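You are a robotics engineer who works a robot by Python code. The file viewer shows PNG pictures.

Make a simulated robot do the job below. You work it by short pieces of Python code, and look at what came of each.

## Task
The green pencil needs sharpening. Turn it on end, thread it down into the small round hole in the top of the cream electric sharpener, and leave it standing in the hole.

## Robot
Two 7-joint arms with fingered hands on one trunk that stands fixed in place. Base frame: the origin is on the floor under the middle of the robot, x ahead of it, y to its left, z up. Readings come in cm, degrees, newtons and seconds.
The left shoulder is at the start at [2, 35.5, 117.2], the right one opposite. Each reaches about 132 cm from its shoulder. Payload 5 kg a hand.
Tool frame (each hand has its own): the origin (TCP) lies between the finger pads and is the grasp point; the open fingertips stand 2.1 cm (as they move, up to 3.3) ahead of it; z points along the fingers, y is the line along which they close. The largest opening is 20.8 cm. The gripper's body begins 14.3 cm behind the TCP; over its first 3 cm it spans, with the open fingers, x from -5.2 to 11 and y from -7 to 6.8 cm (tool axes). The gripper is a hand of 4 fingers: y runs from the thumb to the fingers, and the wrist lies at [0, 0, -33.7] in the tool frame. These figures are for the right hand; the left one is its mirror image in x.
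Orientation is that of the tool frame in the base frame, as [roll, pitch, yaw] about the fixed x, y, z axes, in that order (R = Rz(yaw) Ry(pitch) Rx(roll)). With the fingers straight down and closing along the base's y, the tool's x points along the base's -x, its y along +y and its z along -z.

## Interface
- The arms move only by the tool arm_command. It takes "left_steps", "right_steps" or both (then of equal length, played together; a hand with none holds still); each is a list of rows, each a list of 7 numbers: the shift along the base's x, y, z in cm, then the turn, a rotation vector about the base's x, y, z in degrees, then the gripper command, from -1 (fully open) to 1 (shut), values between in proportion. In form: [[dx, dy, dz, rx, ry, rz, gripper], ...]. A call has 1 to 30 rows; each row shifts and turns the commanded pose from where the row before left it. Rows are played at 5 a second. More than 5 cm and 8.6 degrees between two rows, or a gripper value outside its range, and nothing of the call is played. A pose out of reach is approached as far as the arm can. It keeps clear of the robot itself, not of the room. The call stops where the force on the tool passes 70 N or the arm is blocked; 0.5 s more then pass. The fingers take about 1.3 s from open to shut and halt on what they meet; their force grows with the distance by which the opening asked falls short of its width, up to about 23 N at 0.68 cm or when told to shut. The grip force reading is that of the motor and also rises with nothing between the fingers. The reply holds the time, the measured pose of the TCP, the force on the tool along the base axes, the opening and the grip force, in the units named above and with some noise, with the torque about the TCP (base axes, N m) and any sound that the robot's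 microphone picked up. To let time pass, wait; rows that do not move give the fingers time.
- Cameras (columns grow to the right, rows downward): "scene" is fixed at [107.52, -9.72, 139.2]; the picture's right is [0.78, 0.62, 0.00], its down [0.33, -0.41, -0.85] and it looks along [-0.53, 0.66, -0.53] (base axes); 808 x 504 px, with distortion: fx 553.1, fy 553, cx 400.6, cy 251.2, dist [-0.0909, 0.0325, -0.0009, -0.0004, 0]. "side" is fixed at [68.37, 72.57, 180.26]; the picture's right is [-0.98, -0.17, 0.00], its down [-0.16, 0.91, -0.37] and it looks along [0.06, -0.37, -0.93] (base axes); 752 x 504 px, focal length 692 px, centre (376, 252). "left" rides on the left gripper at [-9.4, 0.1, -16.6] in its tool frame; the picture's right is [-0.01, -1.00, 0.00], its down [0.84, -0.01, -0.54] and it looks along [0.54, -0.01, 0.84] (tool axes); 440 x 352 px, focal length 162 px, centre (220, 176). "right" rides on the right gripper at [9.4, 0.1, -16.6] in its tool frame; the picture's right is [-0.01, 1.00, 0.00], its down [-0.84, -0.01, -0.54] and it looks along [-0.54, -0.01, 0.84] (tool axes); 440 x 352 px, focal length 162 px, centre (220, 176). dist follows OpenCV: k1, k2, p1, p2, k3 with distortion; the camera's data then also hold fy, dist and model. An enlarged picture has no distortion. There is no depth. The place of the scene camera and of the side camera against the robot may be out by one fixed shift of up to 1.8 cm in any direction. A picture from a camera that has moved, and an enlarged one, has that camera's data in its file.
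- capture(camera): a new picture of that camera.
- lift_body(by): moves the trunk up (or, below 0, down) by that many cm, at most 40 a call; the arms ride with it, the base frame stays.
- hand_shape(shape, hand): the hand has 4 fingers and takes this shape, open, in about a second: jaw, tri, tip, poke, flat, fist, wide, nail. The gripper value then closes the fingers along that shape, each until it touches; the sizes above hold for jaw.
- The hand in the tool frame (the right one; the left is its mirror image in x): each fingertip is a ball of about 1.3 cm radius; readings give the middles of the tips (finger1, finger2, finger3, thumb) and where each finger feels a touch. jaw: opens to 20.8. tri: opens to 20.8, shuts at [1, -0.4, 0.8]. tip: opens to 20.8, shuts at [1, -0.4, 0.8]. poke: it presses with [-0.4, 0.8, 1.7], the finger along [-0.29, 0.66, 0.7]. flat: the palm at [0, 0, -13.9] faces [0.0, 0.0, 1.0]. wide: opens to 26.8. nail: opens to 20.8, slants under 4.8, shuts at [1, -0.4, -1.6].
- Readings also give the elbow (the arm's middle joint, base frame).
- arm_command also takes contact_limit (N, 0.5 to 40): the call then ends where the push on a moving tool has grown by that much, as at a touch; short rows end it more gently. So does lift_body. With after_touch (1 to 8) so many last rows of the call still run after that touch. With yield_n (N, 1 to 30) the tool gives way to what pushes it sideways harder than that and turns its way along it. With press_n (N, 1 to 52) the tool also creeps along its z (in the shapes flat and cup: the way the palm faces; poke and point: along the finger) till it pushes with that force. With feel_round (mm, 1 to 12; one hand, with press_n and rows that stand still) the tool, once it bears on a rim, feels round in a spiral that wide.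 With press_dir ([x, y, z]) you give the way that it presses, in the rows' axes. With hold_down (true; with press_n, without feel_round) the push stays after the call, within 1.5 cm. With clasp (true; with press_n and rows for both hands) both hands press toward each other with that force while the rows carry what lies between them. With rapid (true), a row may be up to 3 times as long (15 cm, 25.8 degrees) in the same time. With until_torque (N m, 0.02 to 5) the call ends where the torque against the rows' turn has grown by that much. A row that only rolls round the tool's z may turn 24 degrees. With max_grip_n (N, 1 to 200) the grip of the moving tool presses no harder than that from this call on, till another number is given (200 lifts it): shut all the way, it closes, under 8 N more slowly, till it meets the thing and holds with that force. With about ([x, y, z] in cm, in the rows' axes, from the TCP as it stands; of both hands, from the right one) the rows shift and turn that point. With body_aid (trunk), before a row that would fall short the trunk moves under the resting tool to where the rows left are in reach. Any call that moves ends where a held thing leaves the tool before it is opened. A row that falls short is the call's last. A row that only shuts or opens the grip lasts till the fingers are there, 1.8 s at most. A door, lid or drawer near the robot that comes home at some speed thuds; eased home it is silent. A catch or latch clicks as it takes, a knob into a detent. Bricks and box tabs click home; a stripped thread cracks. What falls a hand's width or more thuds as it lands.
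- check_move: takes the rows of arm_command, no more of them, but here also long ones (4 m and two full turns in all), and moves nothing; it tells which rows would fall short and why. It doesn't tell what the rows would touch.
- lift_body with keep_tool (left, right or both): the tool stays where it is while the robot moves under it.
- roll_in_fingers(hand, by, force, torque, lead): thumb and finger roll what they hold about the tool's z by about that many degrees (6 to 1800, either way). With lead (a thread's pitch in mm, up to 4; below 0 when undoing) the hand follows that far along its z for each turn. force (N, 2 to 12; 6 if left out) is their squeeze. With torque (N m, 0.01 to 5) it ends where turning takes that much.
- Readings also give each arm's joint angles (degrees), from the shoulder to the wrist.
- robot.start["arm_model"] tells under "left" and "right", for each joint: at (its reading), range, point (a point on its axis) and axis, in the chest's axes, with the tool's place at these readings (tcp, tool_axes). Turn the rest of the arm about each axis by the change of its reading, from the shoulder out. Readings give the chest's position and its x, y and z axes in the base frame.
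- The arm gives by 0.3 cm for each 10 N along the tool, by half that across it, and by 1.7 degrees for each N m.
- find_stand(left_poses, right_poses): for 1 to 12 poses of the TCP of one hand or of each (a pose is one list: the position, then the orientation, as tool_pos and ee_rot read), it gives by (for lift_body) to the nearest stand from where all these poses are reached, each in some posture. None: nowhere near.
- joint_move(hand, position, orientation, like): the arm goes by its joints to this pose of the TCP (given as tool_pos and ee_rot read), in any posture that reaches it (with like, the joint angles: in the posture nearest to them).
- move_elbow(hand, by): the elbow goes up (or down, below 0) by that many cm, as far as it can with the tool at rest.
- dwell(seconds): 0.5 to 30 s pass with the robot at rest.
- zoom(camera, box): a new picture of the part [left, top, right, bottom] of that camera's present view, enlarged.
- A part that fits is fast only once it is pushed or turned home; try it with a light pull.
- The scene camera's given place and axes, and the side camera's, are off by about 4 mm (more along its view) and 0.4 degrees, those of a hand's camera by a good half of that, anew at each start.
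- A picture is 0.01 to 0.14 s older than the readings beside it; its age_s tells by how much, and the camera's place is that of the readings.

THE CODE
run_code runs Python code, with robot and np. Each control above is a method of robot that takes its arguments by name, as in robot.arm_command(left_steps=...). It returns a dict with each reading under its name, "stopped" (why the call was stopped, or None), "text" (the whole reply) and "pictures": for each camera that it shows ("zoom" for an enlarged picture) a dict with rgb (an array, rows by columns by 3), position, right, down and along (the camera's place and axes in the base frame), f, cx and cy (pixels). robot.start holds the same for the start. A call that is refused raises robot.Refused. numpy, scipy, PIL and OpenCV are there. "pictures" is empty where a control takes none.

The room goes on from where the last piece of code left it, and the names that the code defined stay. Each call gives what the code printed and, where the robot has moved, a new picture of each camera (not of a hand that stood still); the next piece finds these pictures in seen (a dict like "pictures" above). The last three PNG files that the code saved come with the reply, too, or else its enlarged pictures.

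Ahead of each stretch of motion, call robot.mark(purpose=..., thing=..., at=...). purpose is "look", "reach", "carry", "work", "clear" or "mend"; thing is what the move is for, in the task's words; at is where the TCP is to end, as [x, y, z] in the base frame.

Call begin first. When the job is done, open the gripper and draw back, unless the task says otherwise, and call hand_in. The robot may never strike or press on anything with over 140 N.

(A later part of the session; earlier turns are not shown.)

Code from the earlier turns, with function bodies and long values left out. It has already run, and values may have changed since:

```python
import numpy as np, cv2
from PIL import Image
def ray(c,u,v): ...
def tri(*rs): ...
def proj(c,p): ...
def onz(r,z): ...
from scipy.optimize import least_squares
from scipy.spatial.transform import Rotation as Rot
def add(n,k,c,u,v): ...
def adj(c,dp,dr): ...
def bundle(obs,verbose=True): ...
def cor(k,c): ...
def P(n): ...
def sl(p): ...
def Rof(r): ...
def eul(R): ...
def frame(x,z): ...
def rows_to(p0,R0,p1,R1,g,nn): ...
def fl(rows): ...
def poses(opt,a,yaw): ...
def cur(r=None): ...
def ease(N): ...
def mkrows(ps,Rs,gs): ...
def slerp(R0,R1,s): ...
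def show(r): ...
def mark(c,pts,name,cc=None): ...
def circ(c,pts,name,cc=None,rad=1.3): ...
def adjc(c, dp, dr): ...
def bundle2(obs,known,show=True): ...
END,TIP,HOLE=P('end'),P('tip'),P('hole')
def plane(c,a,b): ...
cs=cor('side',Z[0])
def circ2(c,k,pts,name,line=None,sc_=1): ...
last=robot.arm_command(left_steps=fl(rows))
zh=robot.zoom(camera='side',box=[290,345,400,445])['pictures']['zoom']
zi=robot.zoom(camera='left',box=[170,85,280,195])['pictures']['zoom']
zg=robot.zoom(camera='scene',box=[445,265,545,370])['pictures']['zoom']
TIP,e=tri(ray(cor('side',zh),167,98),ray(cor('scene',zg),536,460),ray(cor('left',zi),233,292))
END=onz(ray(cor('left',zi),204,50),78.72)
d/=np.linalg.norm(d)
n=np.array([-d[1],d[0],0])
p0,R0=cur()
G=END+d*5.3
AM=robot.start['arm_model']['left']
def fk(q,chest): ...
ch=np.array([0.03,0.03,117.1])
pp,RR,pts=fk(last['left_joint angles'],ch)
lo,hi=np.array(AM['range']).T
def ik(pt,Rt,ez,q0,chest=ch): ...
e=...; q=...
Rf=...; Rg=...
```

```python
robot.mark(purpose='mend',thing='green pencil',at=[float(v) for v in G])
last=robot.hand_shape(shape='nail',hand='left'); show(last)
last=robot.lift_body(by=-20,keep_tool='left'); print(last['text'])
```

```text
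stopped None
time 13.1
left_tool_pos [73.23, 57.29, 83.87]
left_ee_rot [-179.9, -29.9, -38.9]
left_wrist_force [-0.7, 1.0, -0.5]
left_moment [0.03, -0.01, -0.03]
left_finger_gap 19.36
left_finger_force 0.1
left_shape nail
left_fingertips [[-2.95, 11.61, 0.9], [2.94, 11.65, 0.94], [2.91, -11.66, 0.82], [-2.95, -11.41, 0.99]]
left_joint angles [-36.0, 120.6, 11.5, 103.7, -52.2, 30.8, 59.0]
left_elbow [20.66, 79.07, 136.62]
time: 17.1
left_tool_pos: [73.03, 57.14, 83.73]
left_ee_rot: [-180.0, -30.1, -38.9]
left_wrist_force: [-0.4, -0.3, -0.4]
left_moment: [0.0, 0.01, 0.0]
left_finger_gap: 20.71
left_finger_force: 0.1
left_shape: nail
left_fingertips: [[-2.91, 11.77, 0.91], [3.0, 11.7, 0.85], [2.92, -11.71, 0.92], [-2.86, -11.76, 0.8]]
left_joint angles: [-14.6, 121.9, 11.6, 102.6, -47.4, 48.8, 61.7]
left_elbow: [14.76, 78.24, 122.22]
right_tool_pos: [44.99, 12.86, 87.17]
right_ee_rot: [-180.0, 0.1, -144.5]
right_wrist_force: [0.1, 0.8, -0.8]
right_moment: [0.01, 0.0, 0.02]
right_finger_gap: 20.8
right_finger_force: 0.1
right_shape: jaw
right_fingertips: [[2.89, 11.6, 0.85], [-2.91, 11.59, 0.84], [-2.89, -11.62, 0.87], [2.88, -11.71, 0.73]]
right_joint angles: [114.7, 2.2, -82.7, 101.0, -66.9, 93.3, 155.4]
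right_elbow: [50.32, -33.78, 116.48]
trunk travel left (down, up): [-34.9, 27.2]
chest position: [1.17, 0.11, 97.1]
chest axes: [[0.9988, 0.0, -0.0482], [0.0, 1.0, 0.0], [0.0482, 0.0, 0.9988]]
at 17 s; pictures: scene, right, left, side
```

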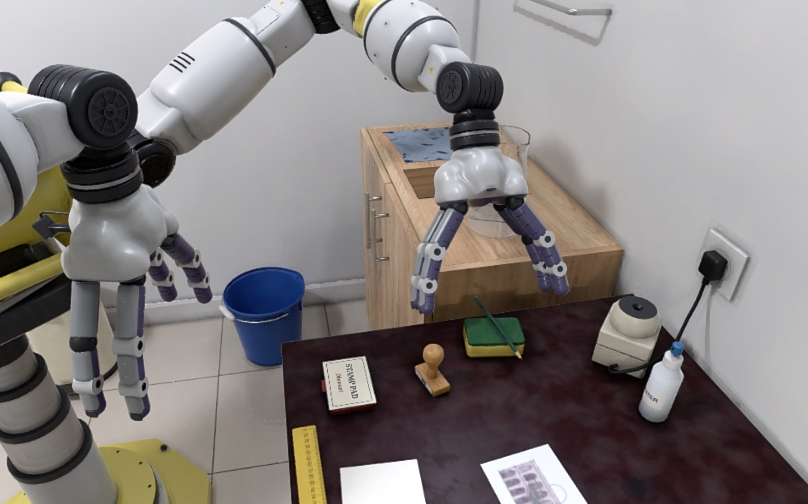

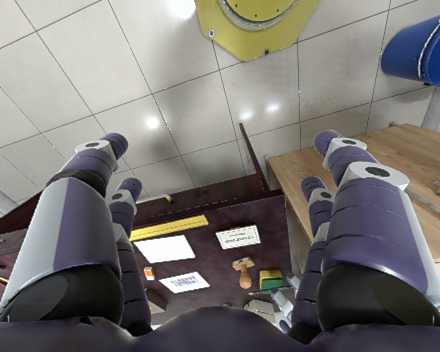

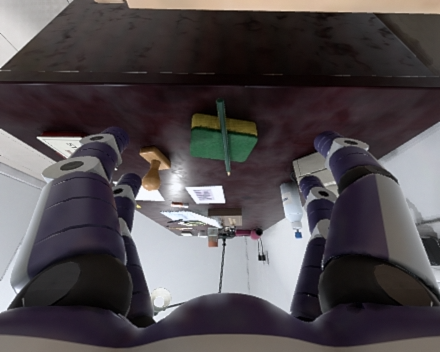

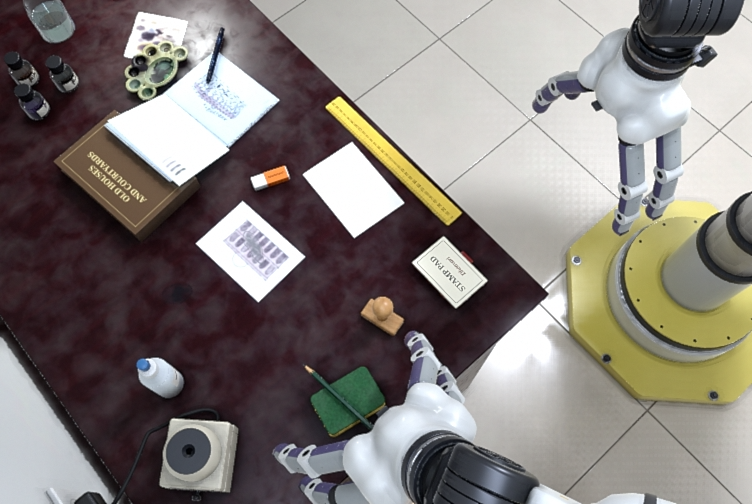

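```python
p0,R0=cur()
Rg,Rf=poses(1,0,47)
tg=END+d*5.3; tg[2]=81.8
s=ease(9)
ps=[p0+(tg-p0)*np.array([u,u,u**2]) for u in s]
rows=mkrows(ps,[slerp(R0,Rg,u) for u in s],[-1+1.82*min(1,i/7) for i in range(len(s))])
c=robot.check_move(left_steps=rows); print(c['text'])
last=robot.arm_command(left_steps=rows); show(last); print(tg)
p,R=cur(); ft=np.array(last['left_fingertips']); tips=[p+R.apply(t) for t in ft]; print([sl(t) for t in tips])
zk=robot.zoom(camera='scene',box=[455,275,545,365])['pictures']['zoom']
zi=robot.zoom(camera='left',box=[165,95,275,215])['pictures']['zoom']
```

```text
rows 9 max step 0.42 4.79
every row is in reach
left fingertips at the last pose, as now bent (base frame): [[64.9, 49.2, 80.9], [69.8, 46.1, 80.9], [82.3, 65.9, 80.9], [77.4, 69.0, 81.0]]
stopped None
time 19.4
left_tool_pos [73.65, 57.61, 81.85]
left_ee_rot [-179.8, 0.2, -32.3]
left_wrist_force [-0.7, -0.6, 0.6]
left_moment [0.05, -0.04, -0.01]
left_finger_gap 6.14
left_finger_force 0.1
left_shape nail
left_fingertips [[-2.97, 3.66, -1.09], [2.87, 3.73, -1.22], [2.88, -3.67, -1.18], [-2.84, -5.04, 0.68]]
left_joint angles [-33.6, 137.9, 25.5, 87.4, -50.8, 74.2, 75.2]
left_elbow [28.8, 68.54, 126.26]
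left joints allow a turn about the tool's z of [250.0, -100.0]
[73.47 57.45 81.8 ]
[array([ 2.4 , -3.43, 82.94]), array([ 8.24, -3.51, 83.05]), array([ 8.26,  3.89, 83.03]), array([ 2.53,  5.28, 81.2 ])]
at 20 s; pictures: scene, left, side, 095_zoom.png, 096_zoom.png
```

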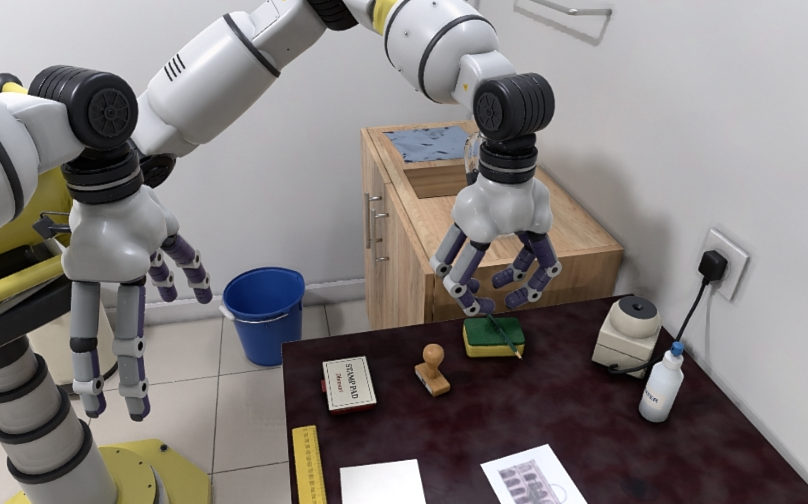

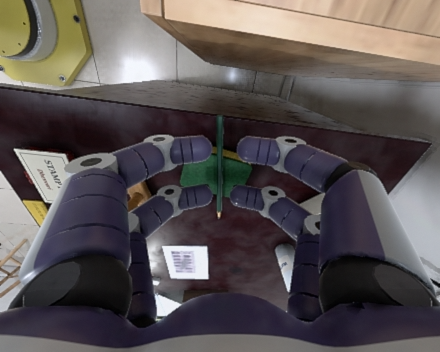

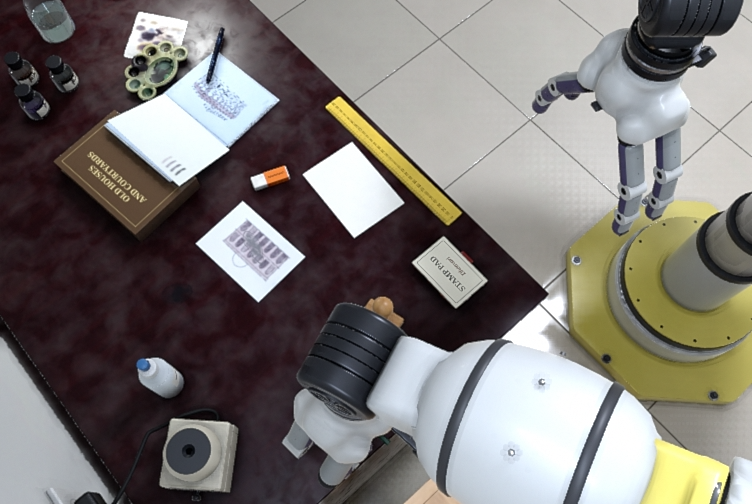

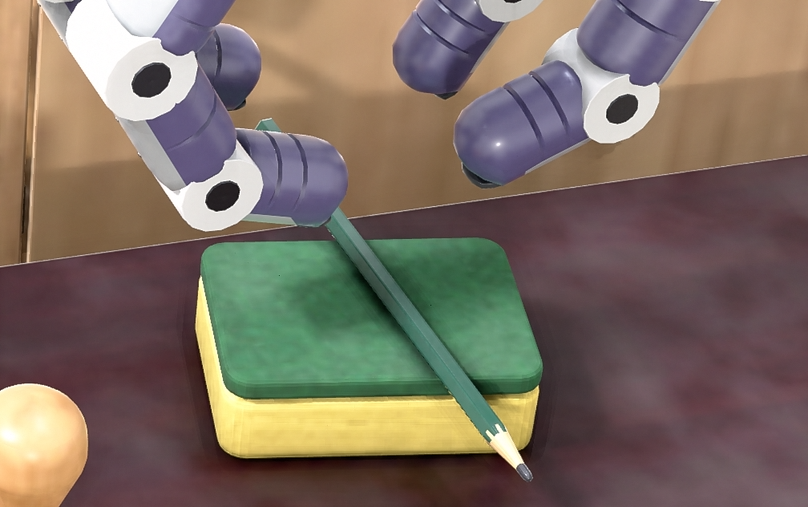

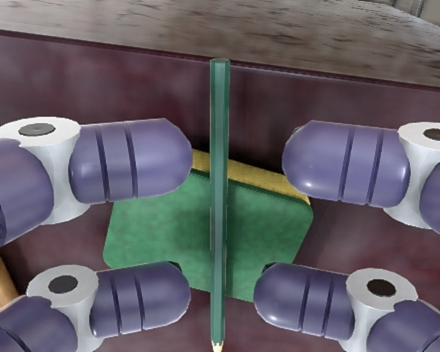

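```python
c=robot.capture(camera='left'); print(c['text'])
last=robot.dwell(seconds=0.5); show(last)
p,R=cur(); ft=np.array(last['left_fingertips']); tips=[p+R.apply(t) for t in ft]; print([sl(t) for t in tips])
zk=robot.zoom(camera='scene',box=[455,275,545,345])['pictures']['zoom']
zi=robot.zoom(camera='left',box=[165,105,275,225])['pictures']['zoom']
circ2(zk,'scene',tips,'a',(END,TIP)); circ2(zi,'left',tips,'b',(END,TIP),2)
```

```text
taken
stopped None
time 20.6
left_tool_pos [73.54, 57.61, 81.7]
left_ee_rot [-179.8, 0.2, -32.3]
left_wrist_force [-0.6, -0.2, 0.1]
left_mean force [0.14, 0.02, -0.13]
left_moment [0.02, 0.02, 0.01]
left_finger_gap 1.91
left_finger_force 0.1
left_shape nail
left_fingertips [[-2.91, 2.04, -1.74], [2.93, 2.04, -1.6], [2.92, -2.14, -1.69], [-2.89, -2.33, -1.53]]
left_joint angles [-33.6, 137.9, 25.5, 87.5, -50.8, 74.1, 75.2]
left_elbow [28.8, 68.54, 126.26]
[array([ 2.37, -1.87, 83.44]), array([ 8.21, -1.88, 83.28]), array([ 8.2 ,  2.3 , 83.39]), array([ 2.39,  2.5 , 83.25])]
at 21 s; pictures: scene, left, side, a.png, b.png
```

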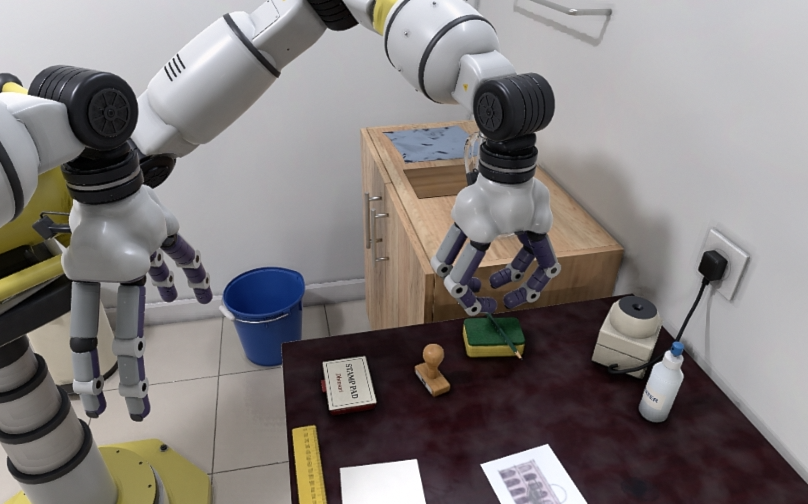

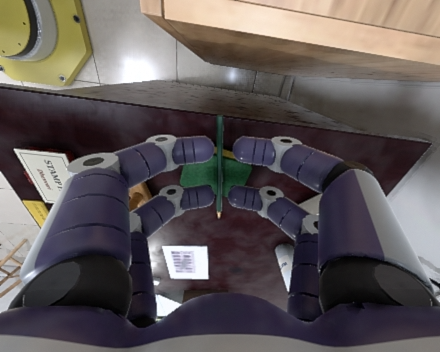

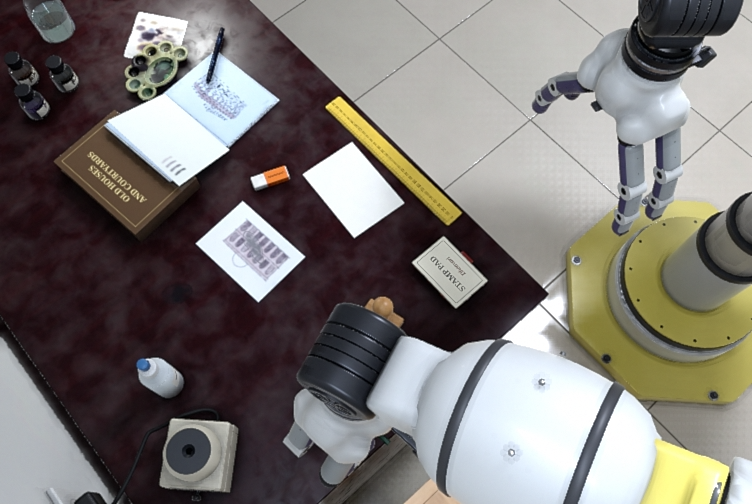

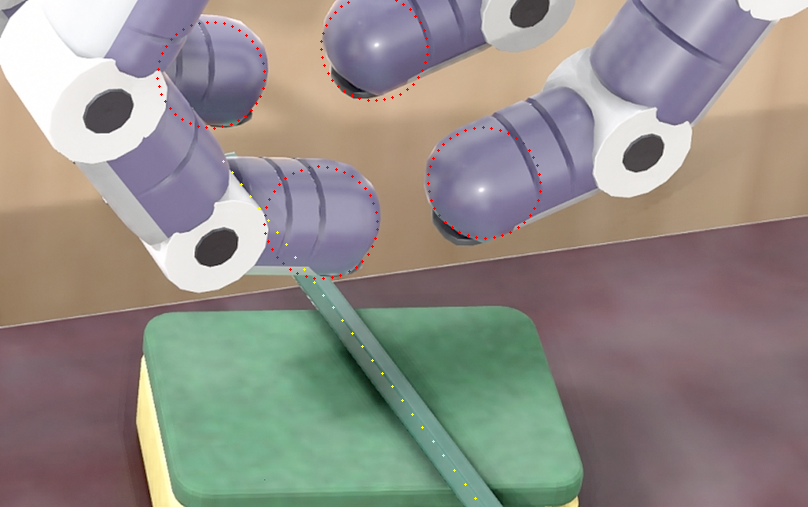

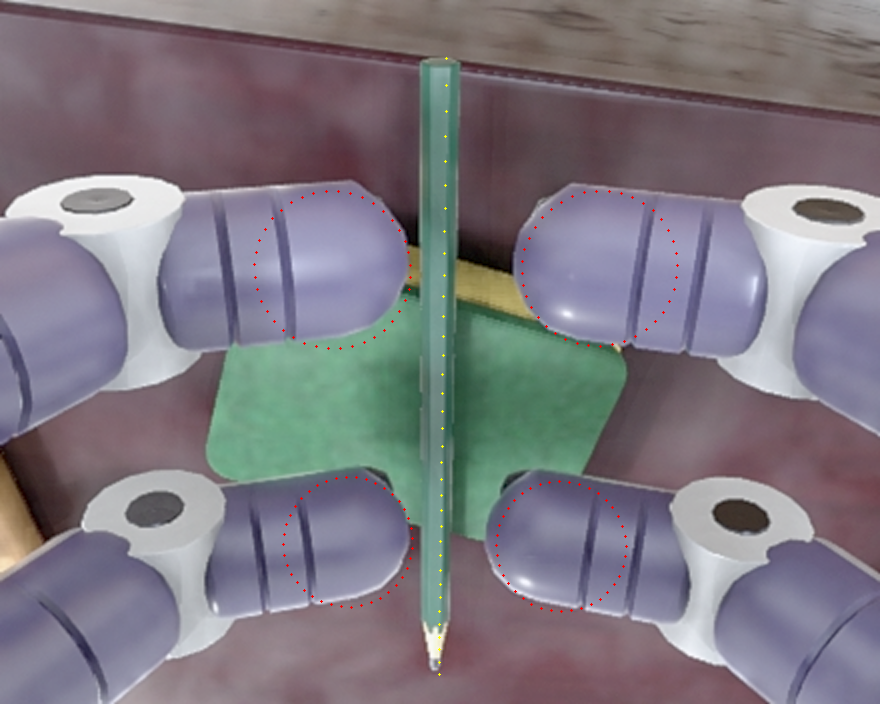

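```python
p0,R0=cur()
robot.mark(purpose='reach',thing='green pencil',at=[float(v) for v in p0-0.3*n+[0,0,-3.8]])
s=ease(5)
ps=[p0-0.3*n*min(1,1.5*u)+np.array([0,0,-3.3])*u for u in s]
last=robot.arm_command(left_steps=mkrows(ps,[R0]*len(s),[0.82]*len(s))); show(last)
last=robot.arm_command(left_steps=[[0,0,0,0,0,0,0.82]]*4,press_n=3); print(last['text'])
p,R=cur(); ft=np.array(last['left_fingertips']); tips=[p+R.apply(t) for t in ft]; print([sl(t) for t in tips])
zk=robot.zoom(camera='scene',box=[455,290,545,365])['pictures']['zoom']
zi=robot.zoom(camera='left',box=[165,115,275,240])['pictures']['zoom']
```

```text
rows 5 max step 1.11 0.0
stopped None
time 22.0
left_tool_pos [73.5, 57.36, 78.32]
left_ee_rot [-179.8, 0.3, -32.3]
left_wrist_force [0.4, -0.6, -0.2]
left_moment [0.02, 0.0, 0.03]
left_finger_gap 1.89
left_finger_force 0.0
left_shape nail
left_fingertips [[-2.94, 2.23, -1.63], [2.84, 2.2, -1.59], [2.9, -2.16, -1.62], [-2.96, -2.24, -1.55]]
left_joint angles [-36.7, 135.7, 28.2, 89.0, -54.6, 73.0, 77.6]
left_elbow [29.89, 69.59, 124.28]
left joints allow a turn about the tool's z of [260.0, -100.0]
time: 23.3
left_tool_pos: [73.59, 57.39, 77.92]
left_ee_rot: [-179.8, 0.2, -32.3]
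left_wrist_force: [0.9, -0.4, -0.5]
left_mean force: [-0.09, -0.29, 0.0]
left_moment: [-0.05, -0.02, 0.03]
left_finger_gap: 1.89
left_finger_force: 0.0
left_shape: nail
left_fingertips: [[-2.94, 2.23, -1.63], [2.84, 2.2, -1.59], [2.9, -2.16, -1.62], [-2.96, -2.24, -1.55]]
left_joint angles: [-36.9, 135.6, 28.1, 89.2, -54.7, 72.6, 77.7]
left_elbow: [29.78, 70.17, 123.89]
right_tool_pos: [44.85, 12.93, 87.03]
right_ee_rot: [-180.0, 0.0, -144.5]
right_wrist_force: [-0.3, -0.3, 0.0]
right_mean force: [-0.06, -0.01, 0.02]
right_moment: [0.0, 0.01, -0.01]
right_finger_gap: 20.8
right_finger_force: 0.1
right_shape: jaw
right_fingertips: [[2.89, 11.6, 0.85], [-2.91, 11.59, 0.84], [-2.89, -11.62, 0.87], [2.88, -11.71, 0.73]]
right_joint angles: [114.8, 2.2, -82.7, 101.0, -66.9, 93.3, 155.4]
right_elbow: [50.31, -34.07, 116.27]
left joints allow a turn about the tool's z of: [260.0, -100.0]
trunk travel left (down, up): [-34.9, 27.2]
chest position: [1.37, 0.04, 96.96]
chest axes: [[0.9988, 0.0, -0.049], [0.0, 1.0, -0.0001], [0.049, 0.0001, 0.9988]]
[array([ 2.5 , -2.22, 79.55]), array([ 8.28, -2.19, 79.49]), array([ 8.34,  2.17, 79.54]), array([ 2.48,  2.25, 79.49])]
at 23 s; pictures: scene, left, side, 105_zoom.png, 106_zoom.png
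```

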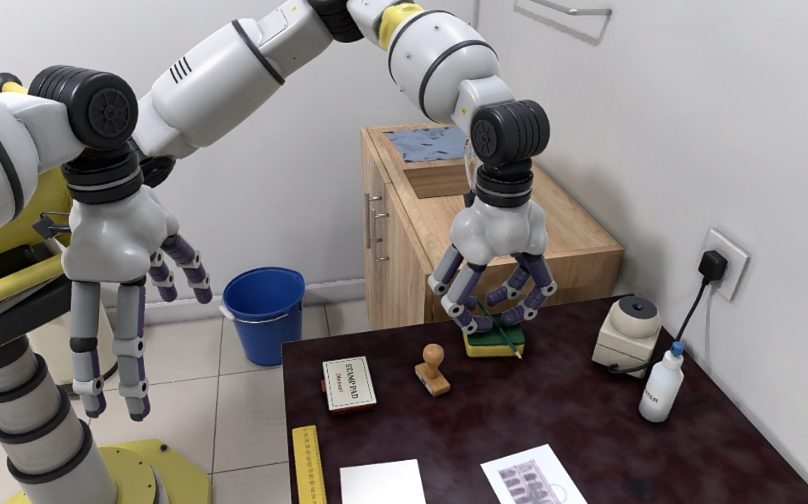

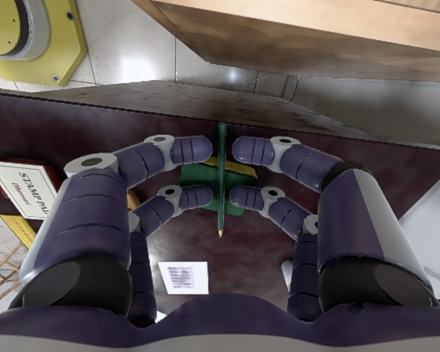

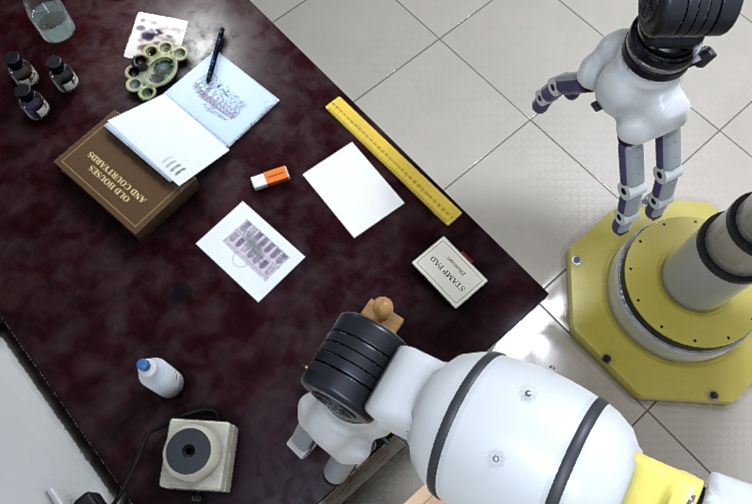

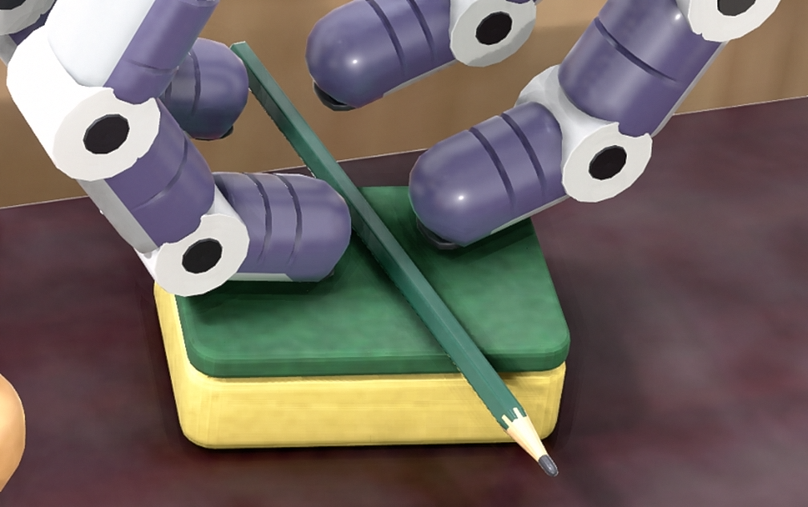

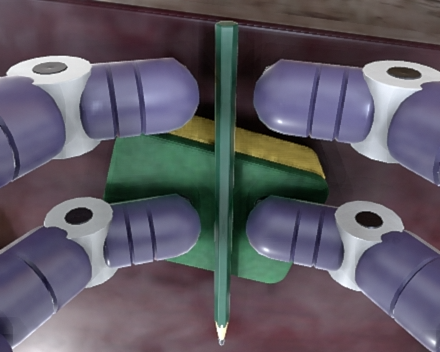

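```python
last=robot.arm_command(left_steps=[[0,0,0,0,0,0,0.82]]*5,press_n=3); show(last)
p,R=cur(); ft=np.array(last['left_fingertips']); tips=[p+R.apply(t) for t in ft]; print([sl(t) for t in tips])
print([l for l in last['text'].split('\n') if not l.startswith(('left_','right_'))])
zk=robot.zoom(camera='scene',box=[455,290,545,365])['pictures']['zoom']
zi=robot.zoom(camera='left',box=[165,115,275,240])['pictures']['zoom']
```

```text
stopped None
time 24.5
left_tool_pos [73.55, 57.27, 77.77]
left_ee_rot [-179.8, 0.1, -32.3]
left_wrist_force [0.6, -0.1, 0.9]
left_mean force [0.05, -0.12, 1.06]
left_moment [-0.05, 0.0, -0.01]
left_finger_gap 1.89
left_finger_force 0.1
left_shape nail
left_fingertips [[-2.94, 2.23, -1.63], [2.84, 2.2, -1.59], [2.9, -2.16, -1.62], [-2.96, -2.24, -1.55]]
left_joint angles [-37.0, 135.6, 28.0, 89.3, -54.8, 72.3, 77.7]
left_elbow [29.63, 69.82, 123.9]
left joints allow a turn about the tool's z of [260.0, -100.0]
[array([ 2.52, -2.34, 79.4 ]), array([ 8.3 , -2.32, 79.35]), array([ 8.37,  2.04, 79.39]), array([ 2.51,  2.13, 79.33])]
['time: 24.5', "left joints allow a turn about the tool's z of: [260.0, -100.0]", 'trunk travel left (down, up): [-34.9, 27.2]', 'chest position: [1.35, 0.03, 96.96]', 'chest axes: [[0.9988, 0.0, -0.0488], [0.0, 1.0, 0.0], [0.0488, 0.0, 0.9988]]']
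at 25 s; pictures: scene, side, 109_zoom.png, 110_zoom.png
```

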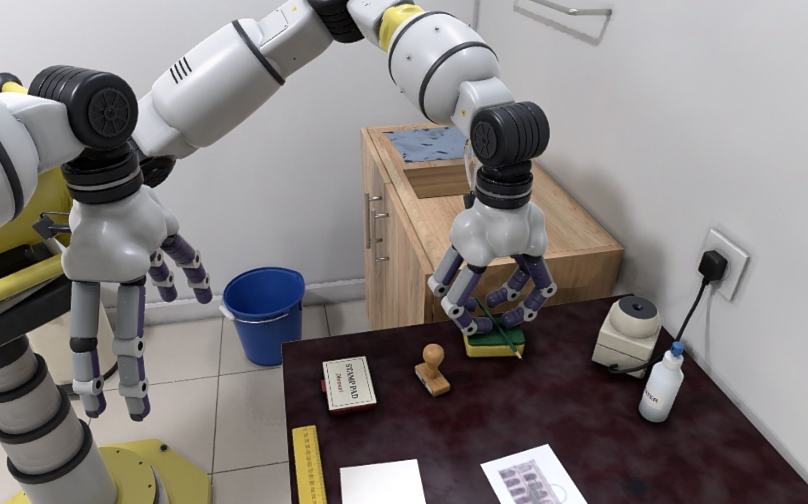

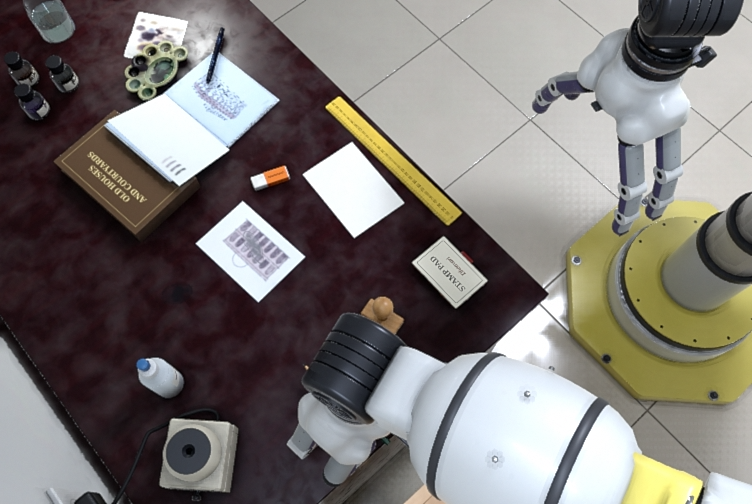

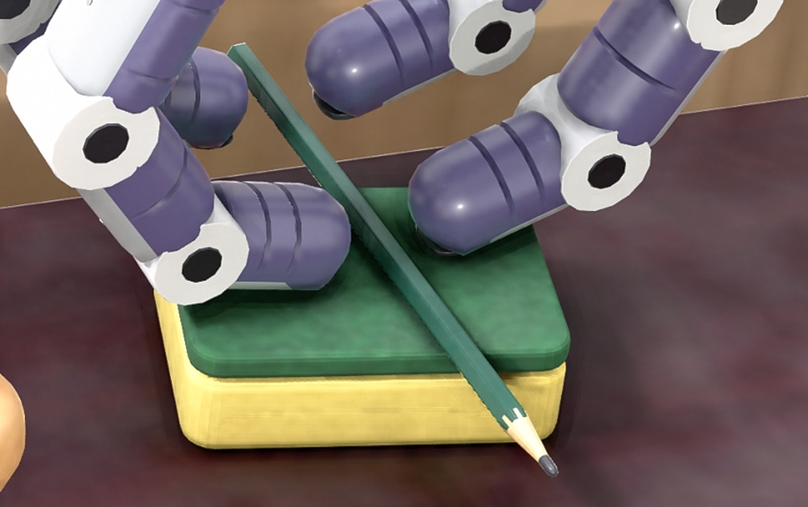

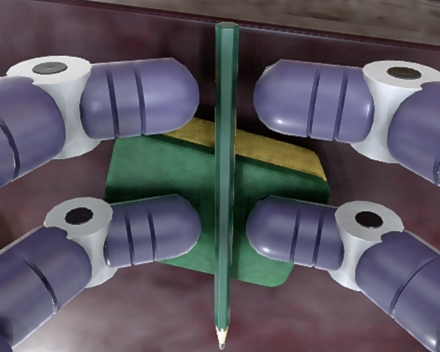

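```python
last=robot.arm_command(left_steps=[[0,0,0,0,0,0,1.0]]*3,press_n=3,max_grip_n=5); show(last)
print([l for l in last['text'].split('\n') if not l.startswith(('left_','right_'))])
p,R=cur(); ft=np.array(last['left_fingertips']); tips=[p+R.apply(t) for t in ft]; print([sl(t) for t in tips])
zk=robot.zoom(camera='scene',box=[455,290,545,365])['pictures']['zoom']
zi=robot.zoom(camera='left',box=[165,115,275,240])['pictures']['zoom']
```

```text
stopped None
time 26.0
left_tool_pos [73.55, 57.27, 77.72]
left_ee_rot [-179.8, 0.1, -32.3]
left_wrist_force [-0.7, -0.1, 3.2]
left_mean force [-0.13, -0.53, 2.92]
left_moment [-0.03, -0.07, 0.04]
left_finger_gap 0.0
left_finger_force 4.6
left_shape nail
left_fingertips [[-2.9, 1.12, -1.49], [2.88, 1.18, -1.61], [2.94, -1.23, -1.54], [-2.88, -1.26, -1.53]]
left_touch [[-2.95, 0.18, -0.54], [3.03, 0.15, -1.04], [2.96, -0.27, -0.89], [-3.5, -0.44, -0.54]]
left_joint angles [-37.0, 135.5, 28.0, 89.4, -54.8, 72.2, 77.8]
left_elbow [29.63, 69.82, 123.9]
left joints allow a turn about the tool's z of [260.0, -100.0]
['time: 26.0', "left joints allow a turn about the tool's z of: [260.0, -100.0]", 'trunk travel left (down, up): [-34.9, 27.2]', 'chest position: [1.35, 0.02, 96.96]', 'chest axes: [[0.9988, 0.0, -0.0488], [0.0, 1.0, 0.0001], [0.0488, -0.0001, 0.9988]]']
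[array([ 2.56, -1.23, 79.21]), array([ 8.34, -1.3 , 79.32]), array([ 8.41,  1.11, 79.26]), array([ 2.59,  1.15, 79.26])]
at 26 s; pictures: scene, left, side, 113_zoom.png, 114_zoom.png
```

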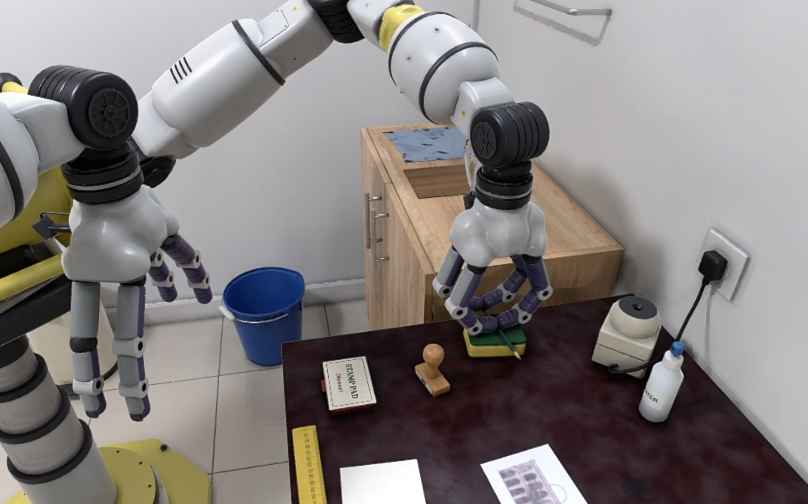

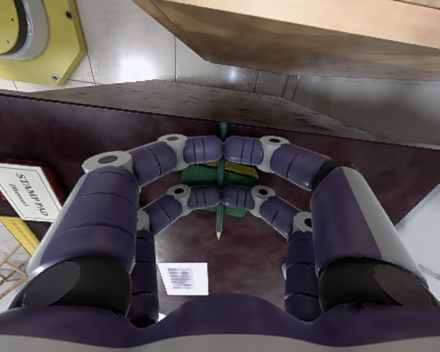

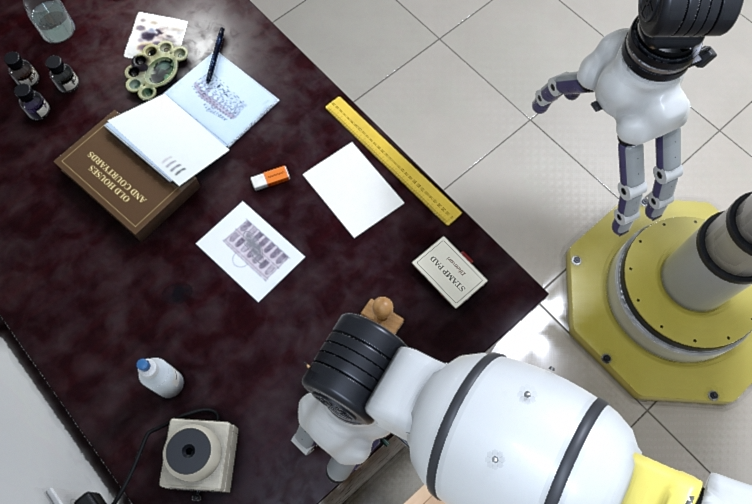

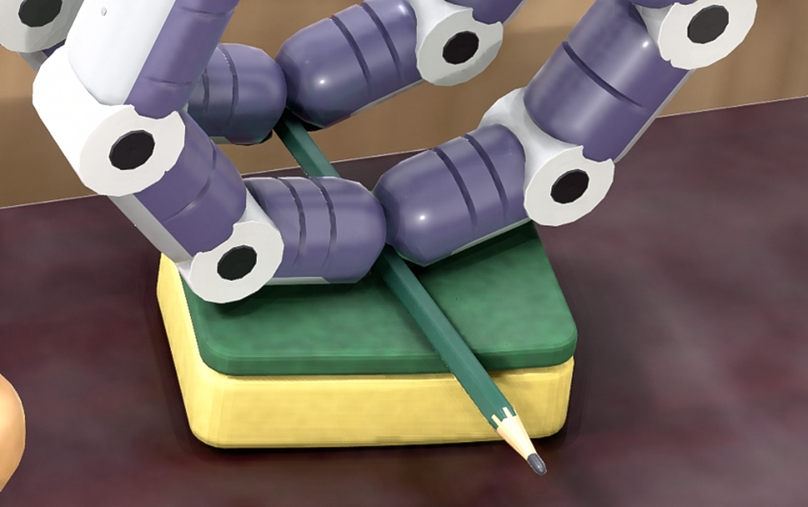

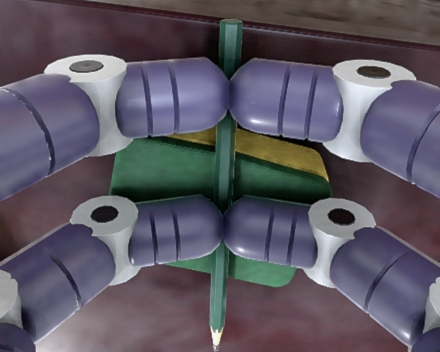

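```python
p0,R0=cur()
robot.mark(purpose='carry',thing='green pencil',at=[float(v) for v in p0+[0,0,2.6]])
last=robot.arm_command(left_steps=[[0,0,dz,0,0,0,1.0] for dz in (0.4,0.7,0.8,0.7)]); show(last)
print([l for l in last['text'].split('\n') if not l.startswith(('left_','right_'))])
p,R=cur(); ft=np.array(last['left_fingertips']); tips=[p+R.apply(t) for t in ft]; print([sl(t) for t in tips])
zk=robot.zoom(camera='scene',box=[455,280,545,365])['pictures']['zoom']
zi=robot.zoom(camera='left',box=[165,115,275,245])['pictures']['zoom']
```

```text
stopped None
time 27.3
left_tool_pos [73.45, 57.52, 80.16]
left_ee_rot [-179.8, 0.2, -32.3]
left_wrist_force [-0.7, 0.1, -0.4]
left_moment [0.02, -0.02, 0.0]
left_finger_gap 0.0
left_finger_force 5.6
left_shape nail
left_fingertips [[-2.88, 1.02, -1.51], [2.88, 1.18, -1.61], [2.89, -1.06, -1.57], [-2.94, -1.2, -1.5]]
left_touch [[-2.99, 0.11, -0.68], [3.0, 0.16, -0.79], [3.04, -0.14, -0.74], [-2.89, -0.28, -0.59]]
left_joint angles [-35.4, 135.9, 28.0, 88.6, -53.8, 74.2, 77.1]
left_elbow [29.23, 69.75, 124.85]
left joints allow a turn about the tool's z of [260.0, -100.0]
['time: 27.3', "left joints allow a turn about the tool's z of: [260.0, -100.0]", 'trunk travel left (down, up): [-34.9, 27.2]', 'chest position: [1.37, 0.04, 96.96]', 'chest axes: [[0.9988, 0.0, -0.049], [0.0, 1.0, -0.0001], [0.049, 0.0001, 0.9988]]']
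[array([ 2.37, -0.97, 81.68]), array([ 8.13, -1.14, 81.76]), array([ 8.14,  1.1 , 81.72]), array([ 2.31,  1.25, 81.67])]
at 27 s; pictures: scene, left, side, 117_zoom.png, 118_zoom.png
```

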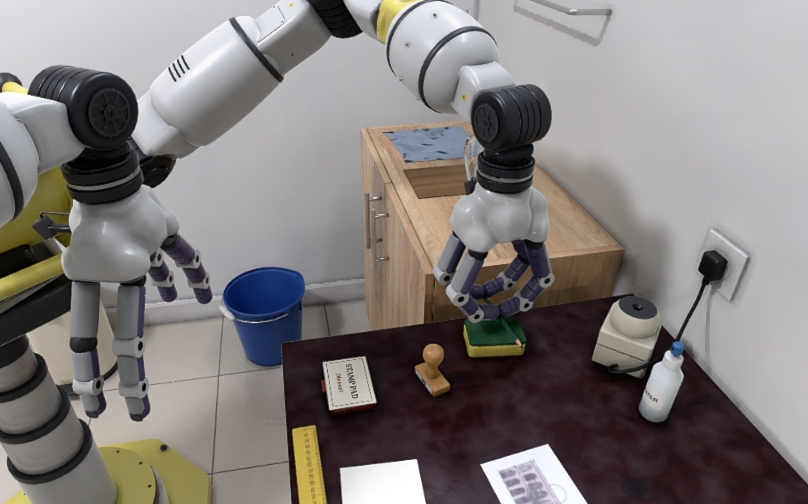

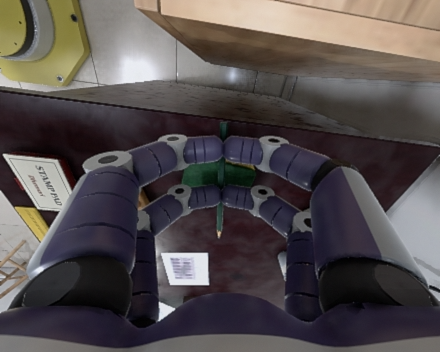

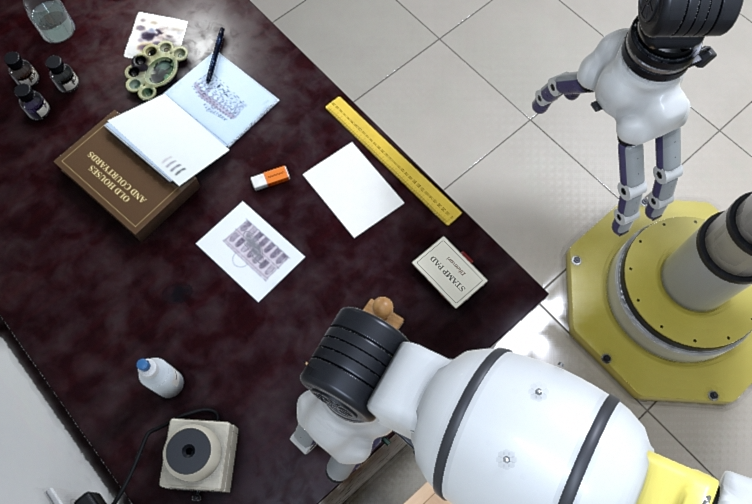

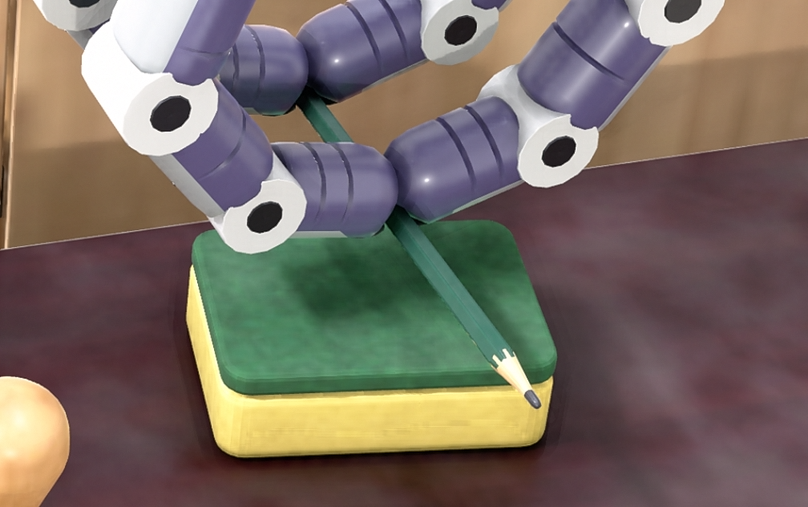

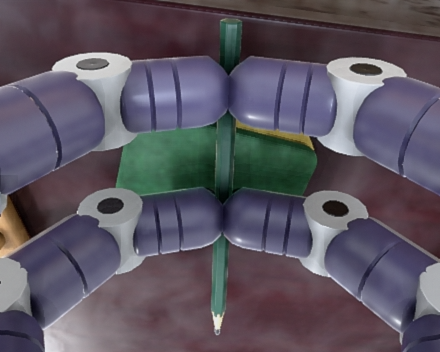

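```python
Tw,e=tri(ray(cor('scene',zk),537,405),ray(cor('left',zi),217,333)); print(Tw,e)
Tt=R.inv().apply(Tw-p); print('tip in tool',Tt)
o,dd=ray(cor('left',zi),231,21); ts=np.linspace(10,25,1501); q=o+ts[:,None]*dd
for zt in (-0.7,-0.5,-0.3):
    qt=R.inv().apply(q-p); i=np.abs(qt[:,2]-zt).argmin(); print('end in tool',qt[i],np.linalg.norm(qt[i]-Tt))
for uv in [(226,165),(220,280)]:
    o,dd=ray(cor('left',zi),*uv); qt=R.inv().apply(o+ts[:,None]*dd-p); i=np.abs(qt[:,2]+0.5).argmin(); print(qt[i])
for uv in [(312,105),(405,230),(500,355)]:
    o,dd=ray(cor('scene',zk),*uv); t2=np.linspace(70,110,4001); qt=R.inv().apply(o+t2[:,None]*dd-p); i=np.abs(qt[:,1]-(-0.02+0.035*qt[:,0])).argmin(); print(qt[i])
```

```text
[83.1  51.15 80.87] [np.float64(0.08915024120348175), np.float64(0.08915024120349989)]
tip in tool [11.55  0.22 -0.75]
end in tool [-5.31 -0.06 -0.7 ] 16.864225976948447
end in tool [-5.25 -0.06 -0.5 ] 16.813888506832882
end in tool [-5.2  -0.07 -0.3 ] 16.76603040790607
[ 0.7  0.  -0.5]
[ 7.61  0.18 -0.5 ]
[-2.03 -0.09 -0.74]
[ 4.18  0.12 -0.89]
[ 9.87  0.33 -1.12]
at 27 s; pictures: none, as the robot has not moved
```

```python
Tt=np.array([11.6,0.25,-0.72]); Et=np.array([-5.38,-0.08,-0.55]); At=(Tt-Et)/np.linalg.norm(Tt-Et)
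def align(a,b):
    v=np.cross(a,b); return Rot.from_rotvec(v/np.linalg.norm(v)*np.arctan2(np.linalg.norm(v),a@b))
_,Rf=poses(1,0,47); Rf=align(Rf.apply(At),np.array([0,0,-1.]))*Rf
p0,R0=cur(); tip0=p0+R0.apply(Tt); tip1=HOLE+[0,0,2.5]; p1=tip1-Rf.apply(Tt)
s=ease(22)
c1=p0+[1,0,14]; c2=p1+[-9,-4,3]
ps=[(1-u)**3*p0+3*u*(1-u)**2*c1+3*u*u*(1-u)*c2+u**3*p1 for u in s]; Rs=[slerp(R0,Rf,u) for u in s]
for i in range(0,23,2):
    print(i,'tcp',ps[i],'tip',ps[i]+Rs[i].apply(Tt),'cam',ps[i]+Rs[i].apply([-11,0,-16.6]),'wrist',ps[i]+Rs[i].apply([0,0,-33.7]))
rows=mkrows(ps,Rs,[1.0]*len(s))
c=robot.check_move(left_steps=rows+[[0,0,-4,0,0,0,1]]*3); print(c['text'])
if 'every row is in reach' in c['text']:
    robot.mark(purpose='carry',thing='green pencil',at=[float(v) for v in p1])
    last=robot.arm_command(left_steps=rows); show(last); print(p1)
    print([l for l in last['text'].split('\n') if not l.startswith(('left_','right_'))])
```

```text
0 tcp [73.45 57.52 80.16] tip [83.12 51.11 80.84] cam [64.17 63.32 96.8 ] wrist [ 73.49  57.36 113.86]
2 tcp [73.65 57.55 81.98] tip [82.93 50.55 82.06] cam [64.84 62.58 99.12] wrist [ 73.91  54.8  115.57]
4 tcp [74.48 57.82 85.68] tip [82.79 49.81 84.33] cam [ 66.55  60.99 103.67] wrist [ 74.71  49.52 118.34]
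6 tcp [75.93 58.37 89.27] tip [83.05 49.7  86.25] cam [ 68.67  59.3  107.79] wrist [ 75.32  44.41 119.93]
8 tcp [77.86 59.17 92.41] tip [83.7  50.3  87.67] cam [ 70.98  57.73 111.04] wrist [ 75.63  40.16 120.14]
10 tcp [80.19 60.15 95.06] tip [84.71 51.57 88.65] cam [ 73.35  56.34 113.37] wrist [ 75.63  36.96 119.08]
12 tcp [82.82 61.29 97.19] tip [86.06 53.47 89.23] cam [ 75.69  55.21 114.77] wrist [ 75.34  35.   116.91]
14 tcp [85.65 62.53 98.77] tip [87.72 55.9  89.44] cam [ 77.92  54.42 115.23] wrist [ 74.82  34.38 113.79]
16 tcp [88.61 63.83 99.74] tip [89.66 58.76 89.34] cam [ 79.99  54.01 114.77] wrist [ 74.15  35.15 109.94]
18 tcp [ 91.58  65.15 100.09] tip [91.83 61.92 88.92] cam [ 81.84  54.04 113.44] wrist [ 73.43  37.29 105.56]
20 tcp [94.29 66.35 99.81] tip [94.01 65.02 88.26] cam [ 83.33  54.48 111.45] wrist [ 72.78  40.44 101.2 ]
22 tcp [95.49 66.89 99.48] tip [95.06 66.46 87.87] cam [ 83.94  54.81 110.31] wrist [72.51 42.24 99.14]
rows 22 max step 2.02 6.47
every row is in reach
left fingertips at the last pose, as now bent (base frame): [[93.8, 66.4, 90.4], [93.7, 66.4, 84.6], [95.4, 64.8, 84.6], [95.4, 64.9, 90.4]]
stopped None
time 32.2
left_tool_pos [95.52, 66.69, 99.54]
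left_ee_rot [-73.9, 88.5, -26.7]
left_wrist_force [1.1, 0.1, 0.1]
left_moment [0.01, 0.01, 0.04]
left_finger_gap 0.0
left_finger_force 4.8
left_shape nail
left_fingertips [[-2.88, 1.02, -1.51], [2.9, 1.14, -1.59], [2.89, -1.06, -1.57], [-2.94, -1.2, -1.5]]
left_touch [[-3.03, 0.11, -0.7], [2.99, 0.15, -0.64], [3.0, -0.26, -0.63], [-3.0, -0.46, -0.46]]
left_joint angles [-46.8, 144.1, 31.6, 98.4, -151.7, 84.5, 33.1]
left_elbow [37.71, 63.81, 122.34]
left joints allow a turn about the tool's z of [200.0, -150.0]
[95.49 66.89 99.48]
['time: 32.2', "left joints allow a turn about the tool's z of: [200.0, -150.0]", 'trunk travel left (down, up): [-34.9, 27.2]', 'chest position: [1.25, -0.01, 97.17]', 'chest axes: [[0.9988, 0.0001, -0.0485], [0.0, 1.0, 0.0002], [0.0485, -0.0002, 0.9988]]']
at 32 s; pictures: scene, left, side
```

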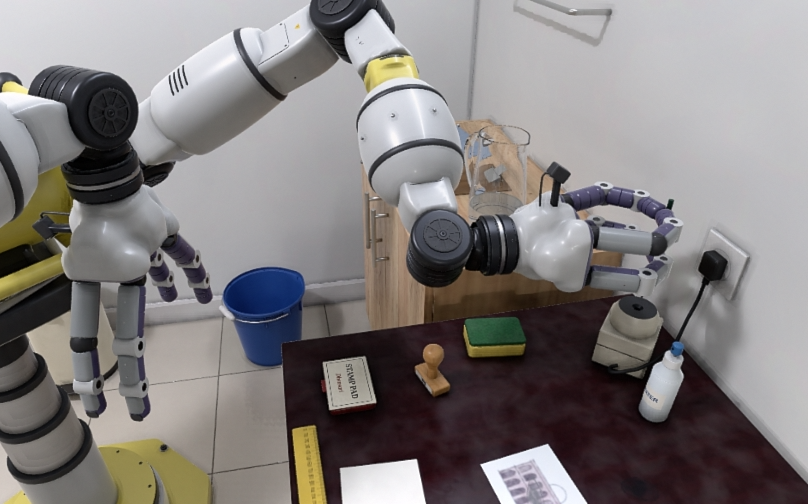

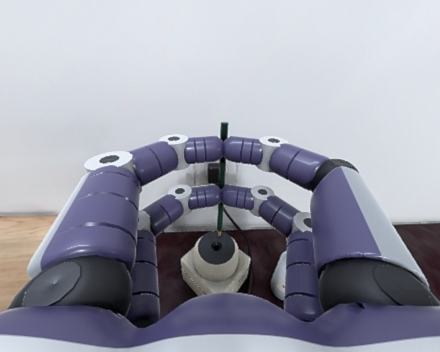

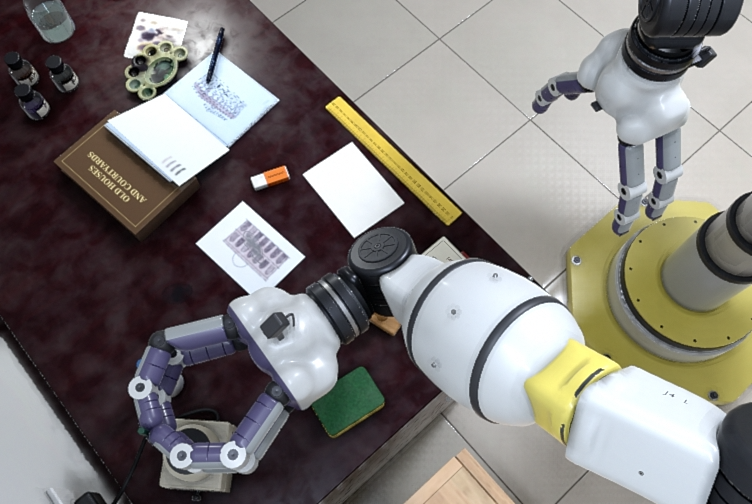

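```python
zi=robot.zoom(camera='left',box=[185,208,255,268])['pictures']['zoom']
zk=robot.zoom(camera='scene',box=[590,255,700,335])['pictures']['zoom']
zl=robot.zoom(camera='scene',box=[600,185,720,325])['pictures']['zoom']
zm=robot.zoom(camera='left',box=[185,112,255,172])['pictures']['zoom']
zh=robot.zoom(camera='side',box=[120,390,240,490])['pictures']['zoom']
p,R=cur()
def save(c,name,sc_=1,g=0.6):
    im=cv2.resize(c['rgb'],None,fx=sc_,fy=sc_,interpolation=cv2.INTER_CUBIC); Image.fromarray(np.clip((im/255.)**g*255,0,255).astype(np.uint8)).save(name+'.png')
save(zi,'a',2); save(zk,'b'); save(zl,'c')
for k,c in (('left',zi),('scene',zk),('scene',zl),('left',zm),('side',zh)):
    print(k,'tip',proj(cor(k,c),p+R.apply(Tt)),'end',proj(cor(k,c),p+R.apply(Et)),'hole',proj(cor(k,c),HOLE))
print(p+R.apply(Tt),p+R.apply(Et))
```

```text
left tip [206.43 171.23] end [ 232.64 -513.96] hole [195.38 227.12]
scene tip [375.59 251.83] end [ 558.14 -361.  ] hole [352.63 326.96]
scene tip [331.9  396.31] end [436.25  46.02] hole [318.78 439.25]
left tip [206.43 734.43] end [232.64  49.24] hole [195.38 790.32]
side tip [393.9  285.56] end [186.78 201.35] hole [418.3  307.15]
[95.12 66.2  87.93] [ 95.08  66.3  104.92]
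at 32 s; pictures: a.png, b.png, c.png
```

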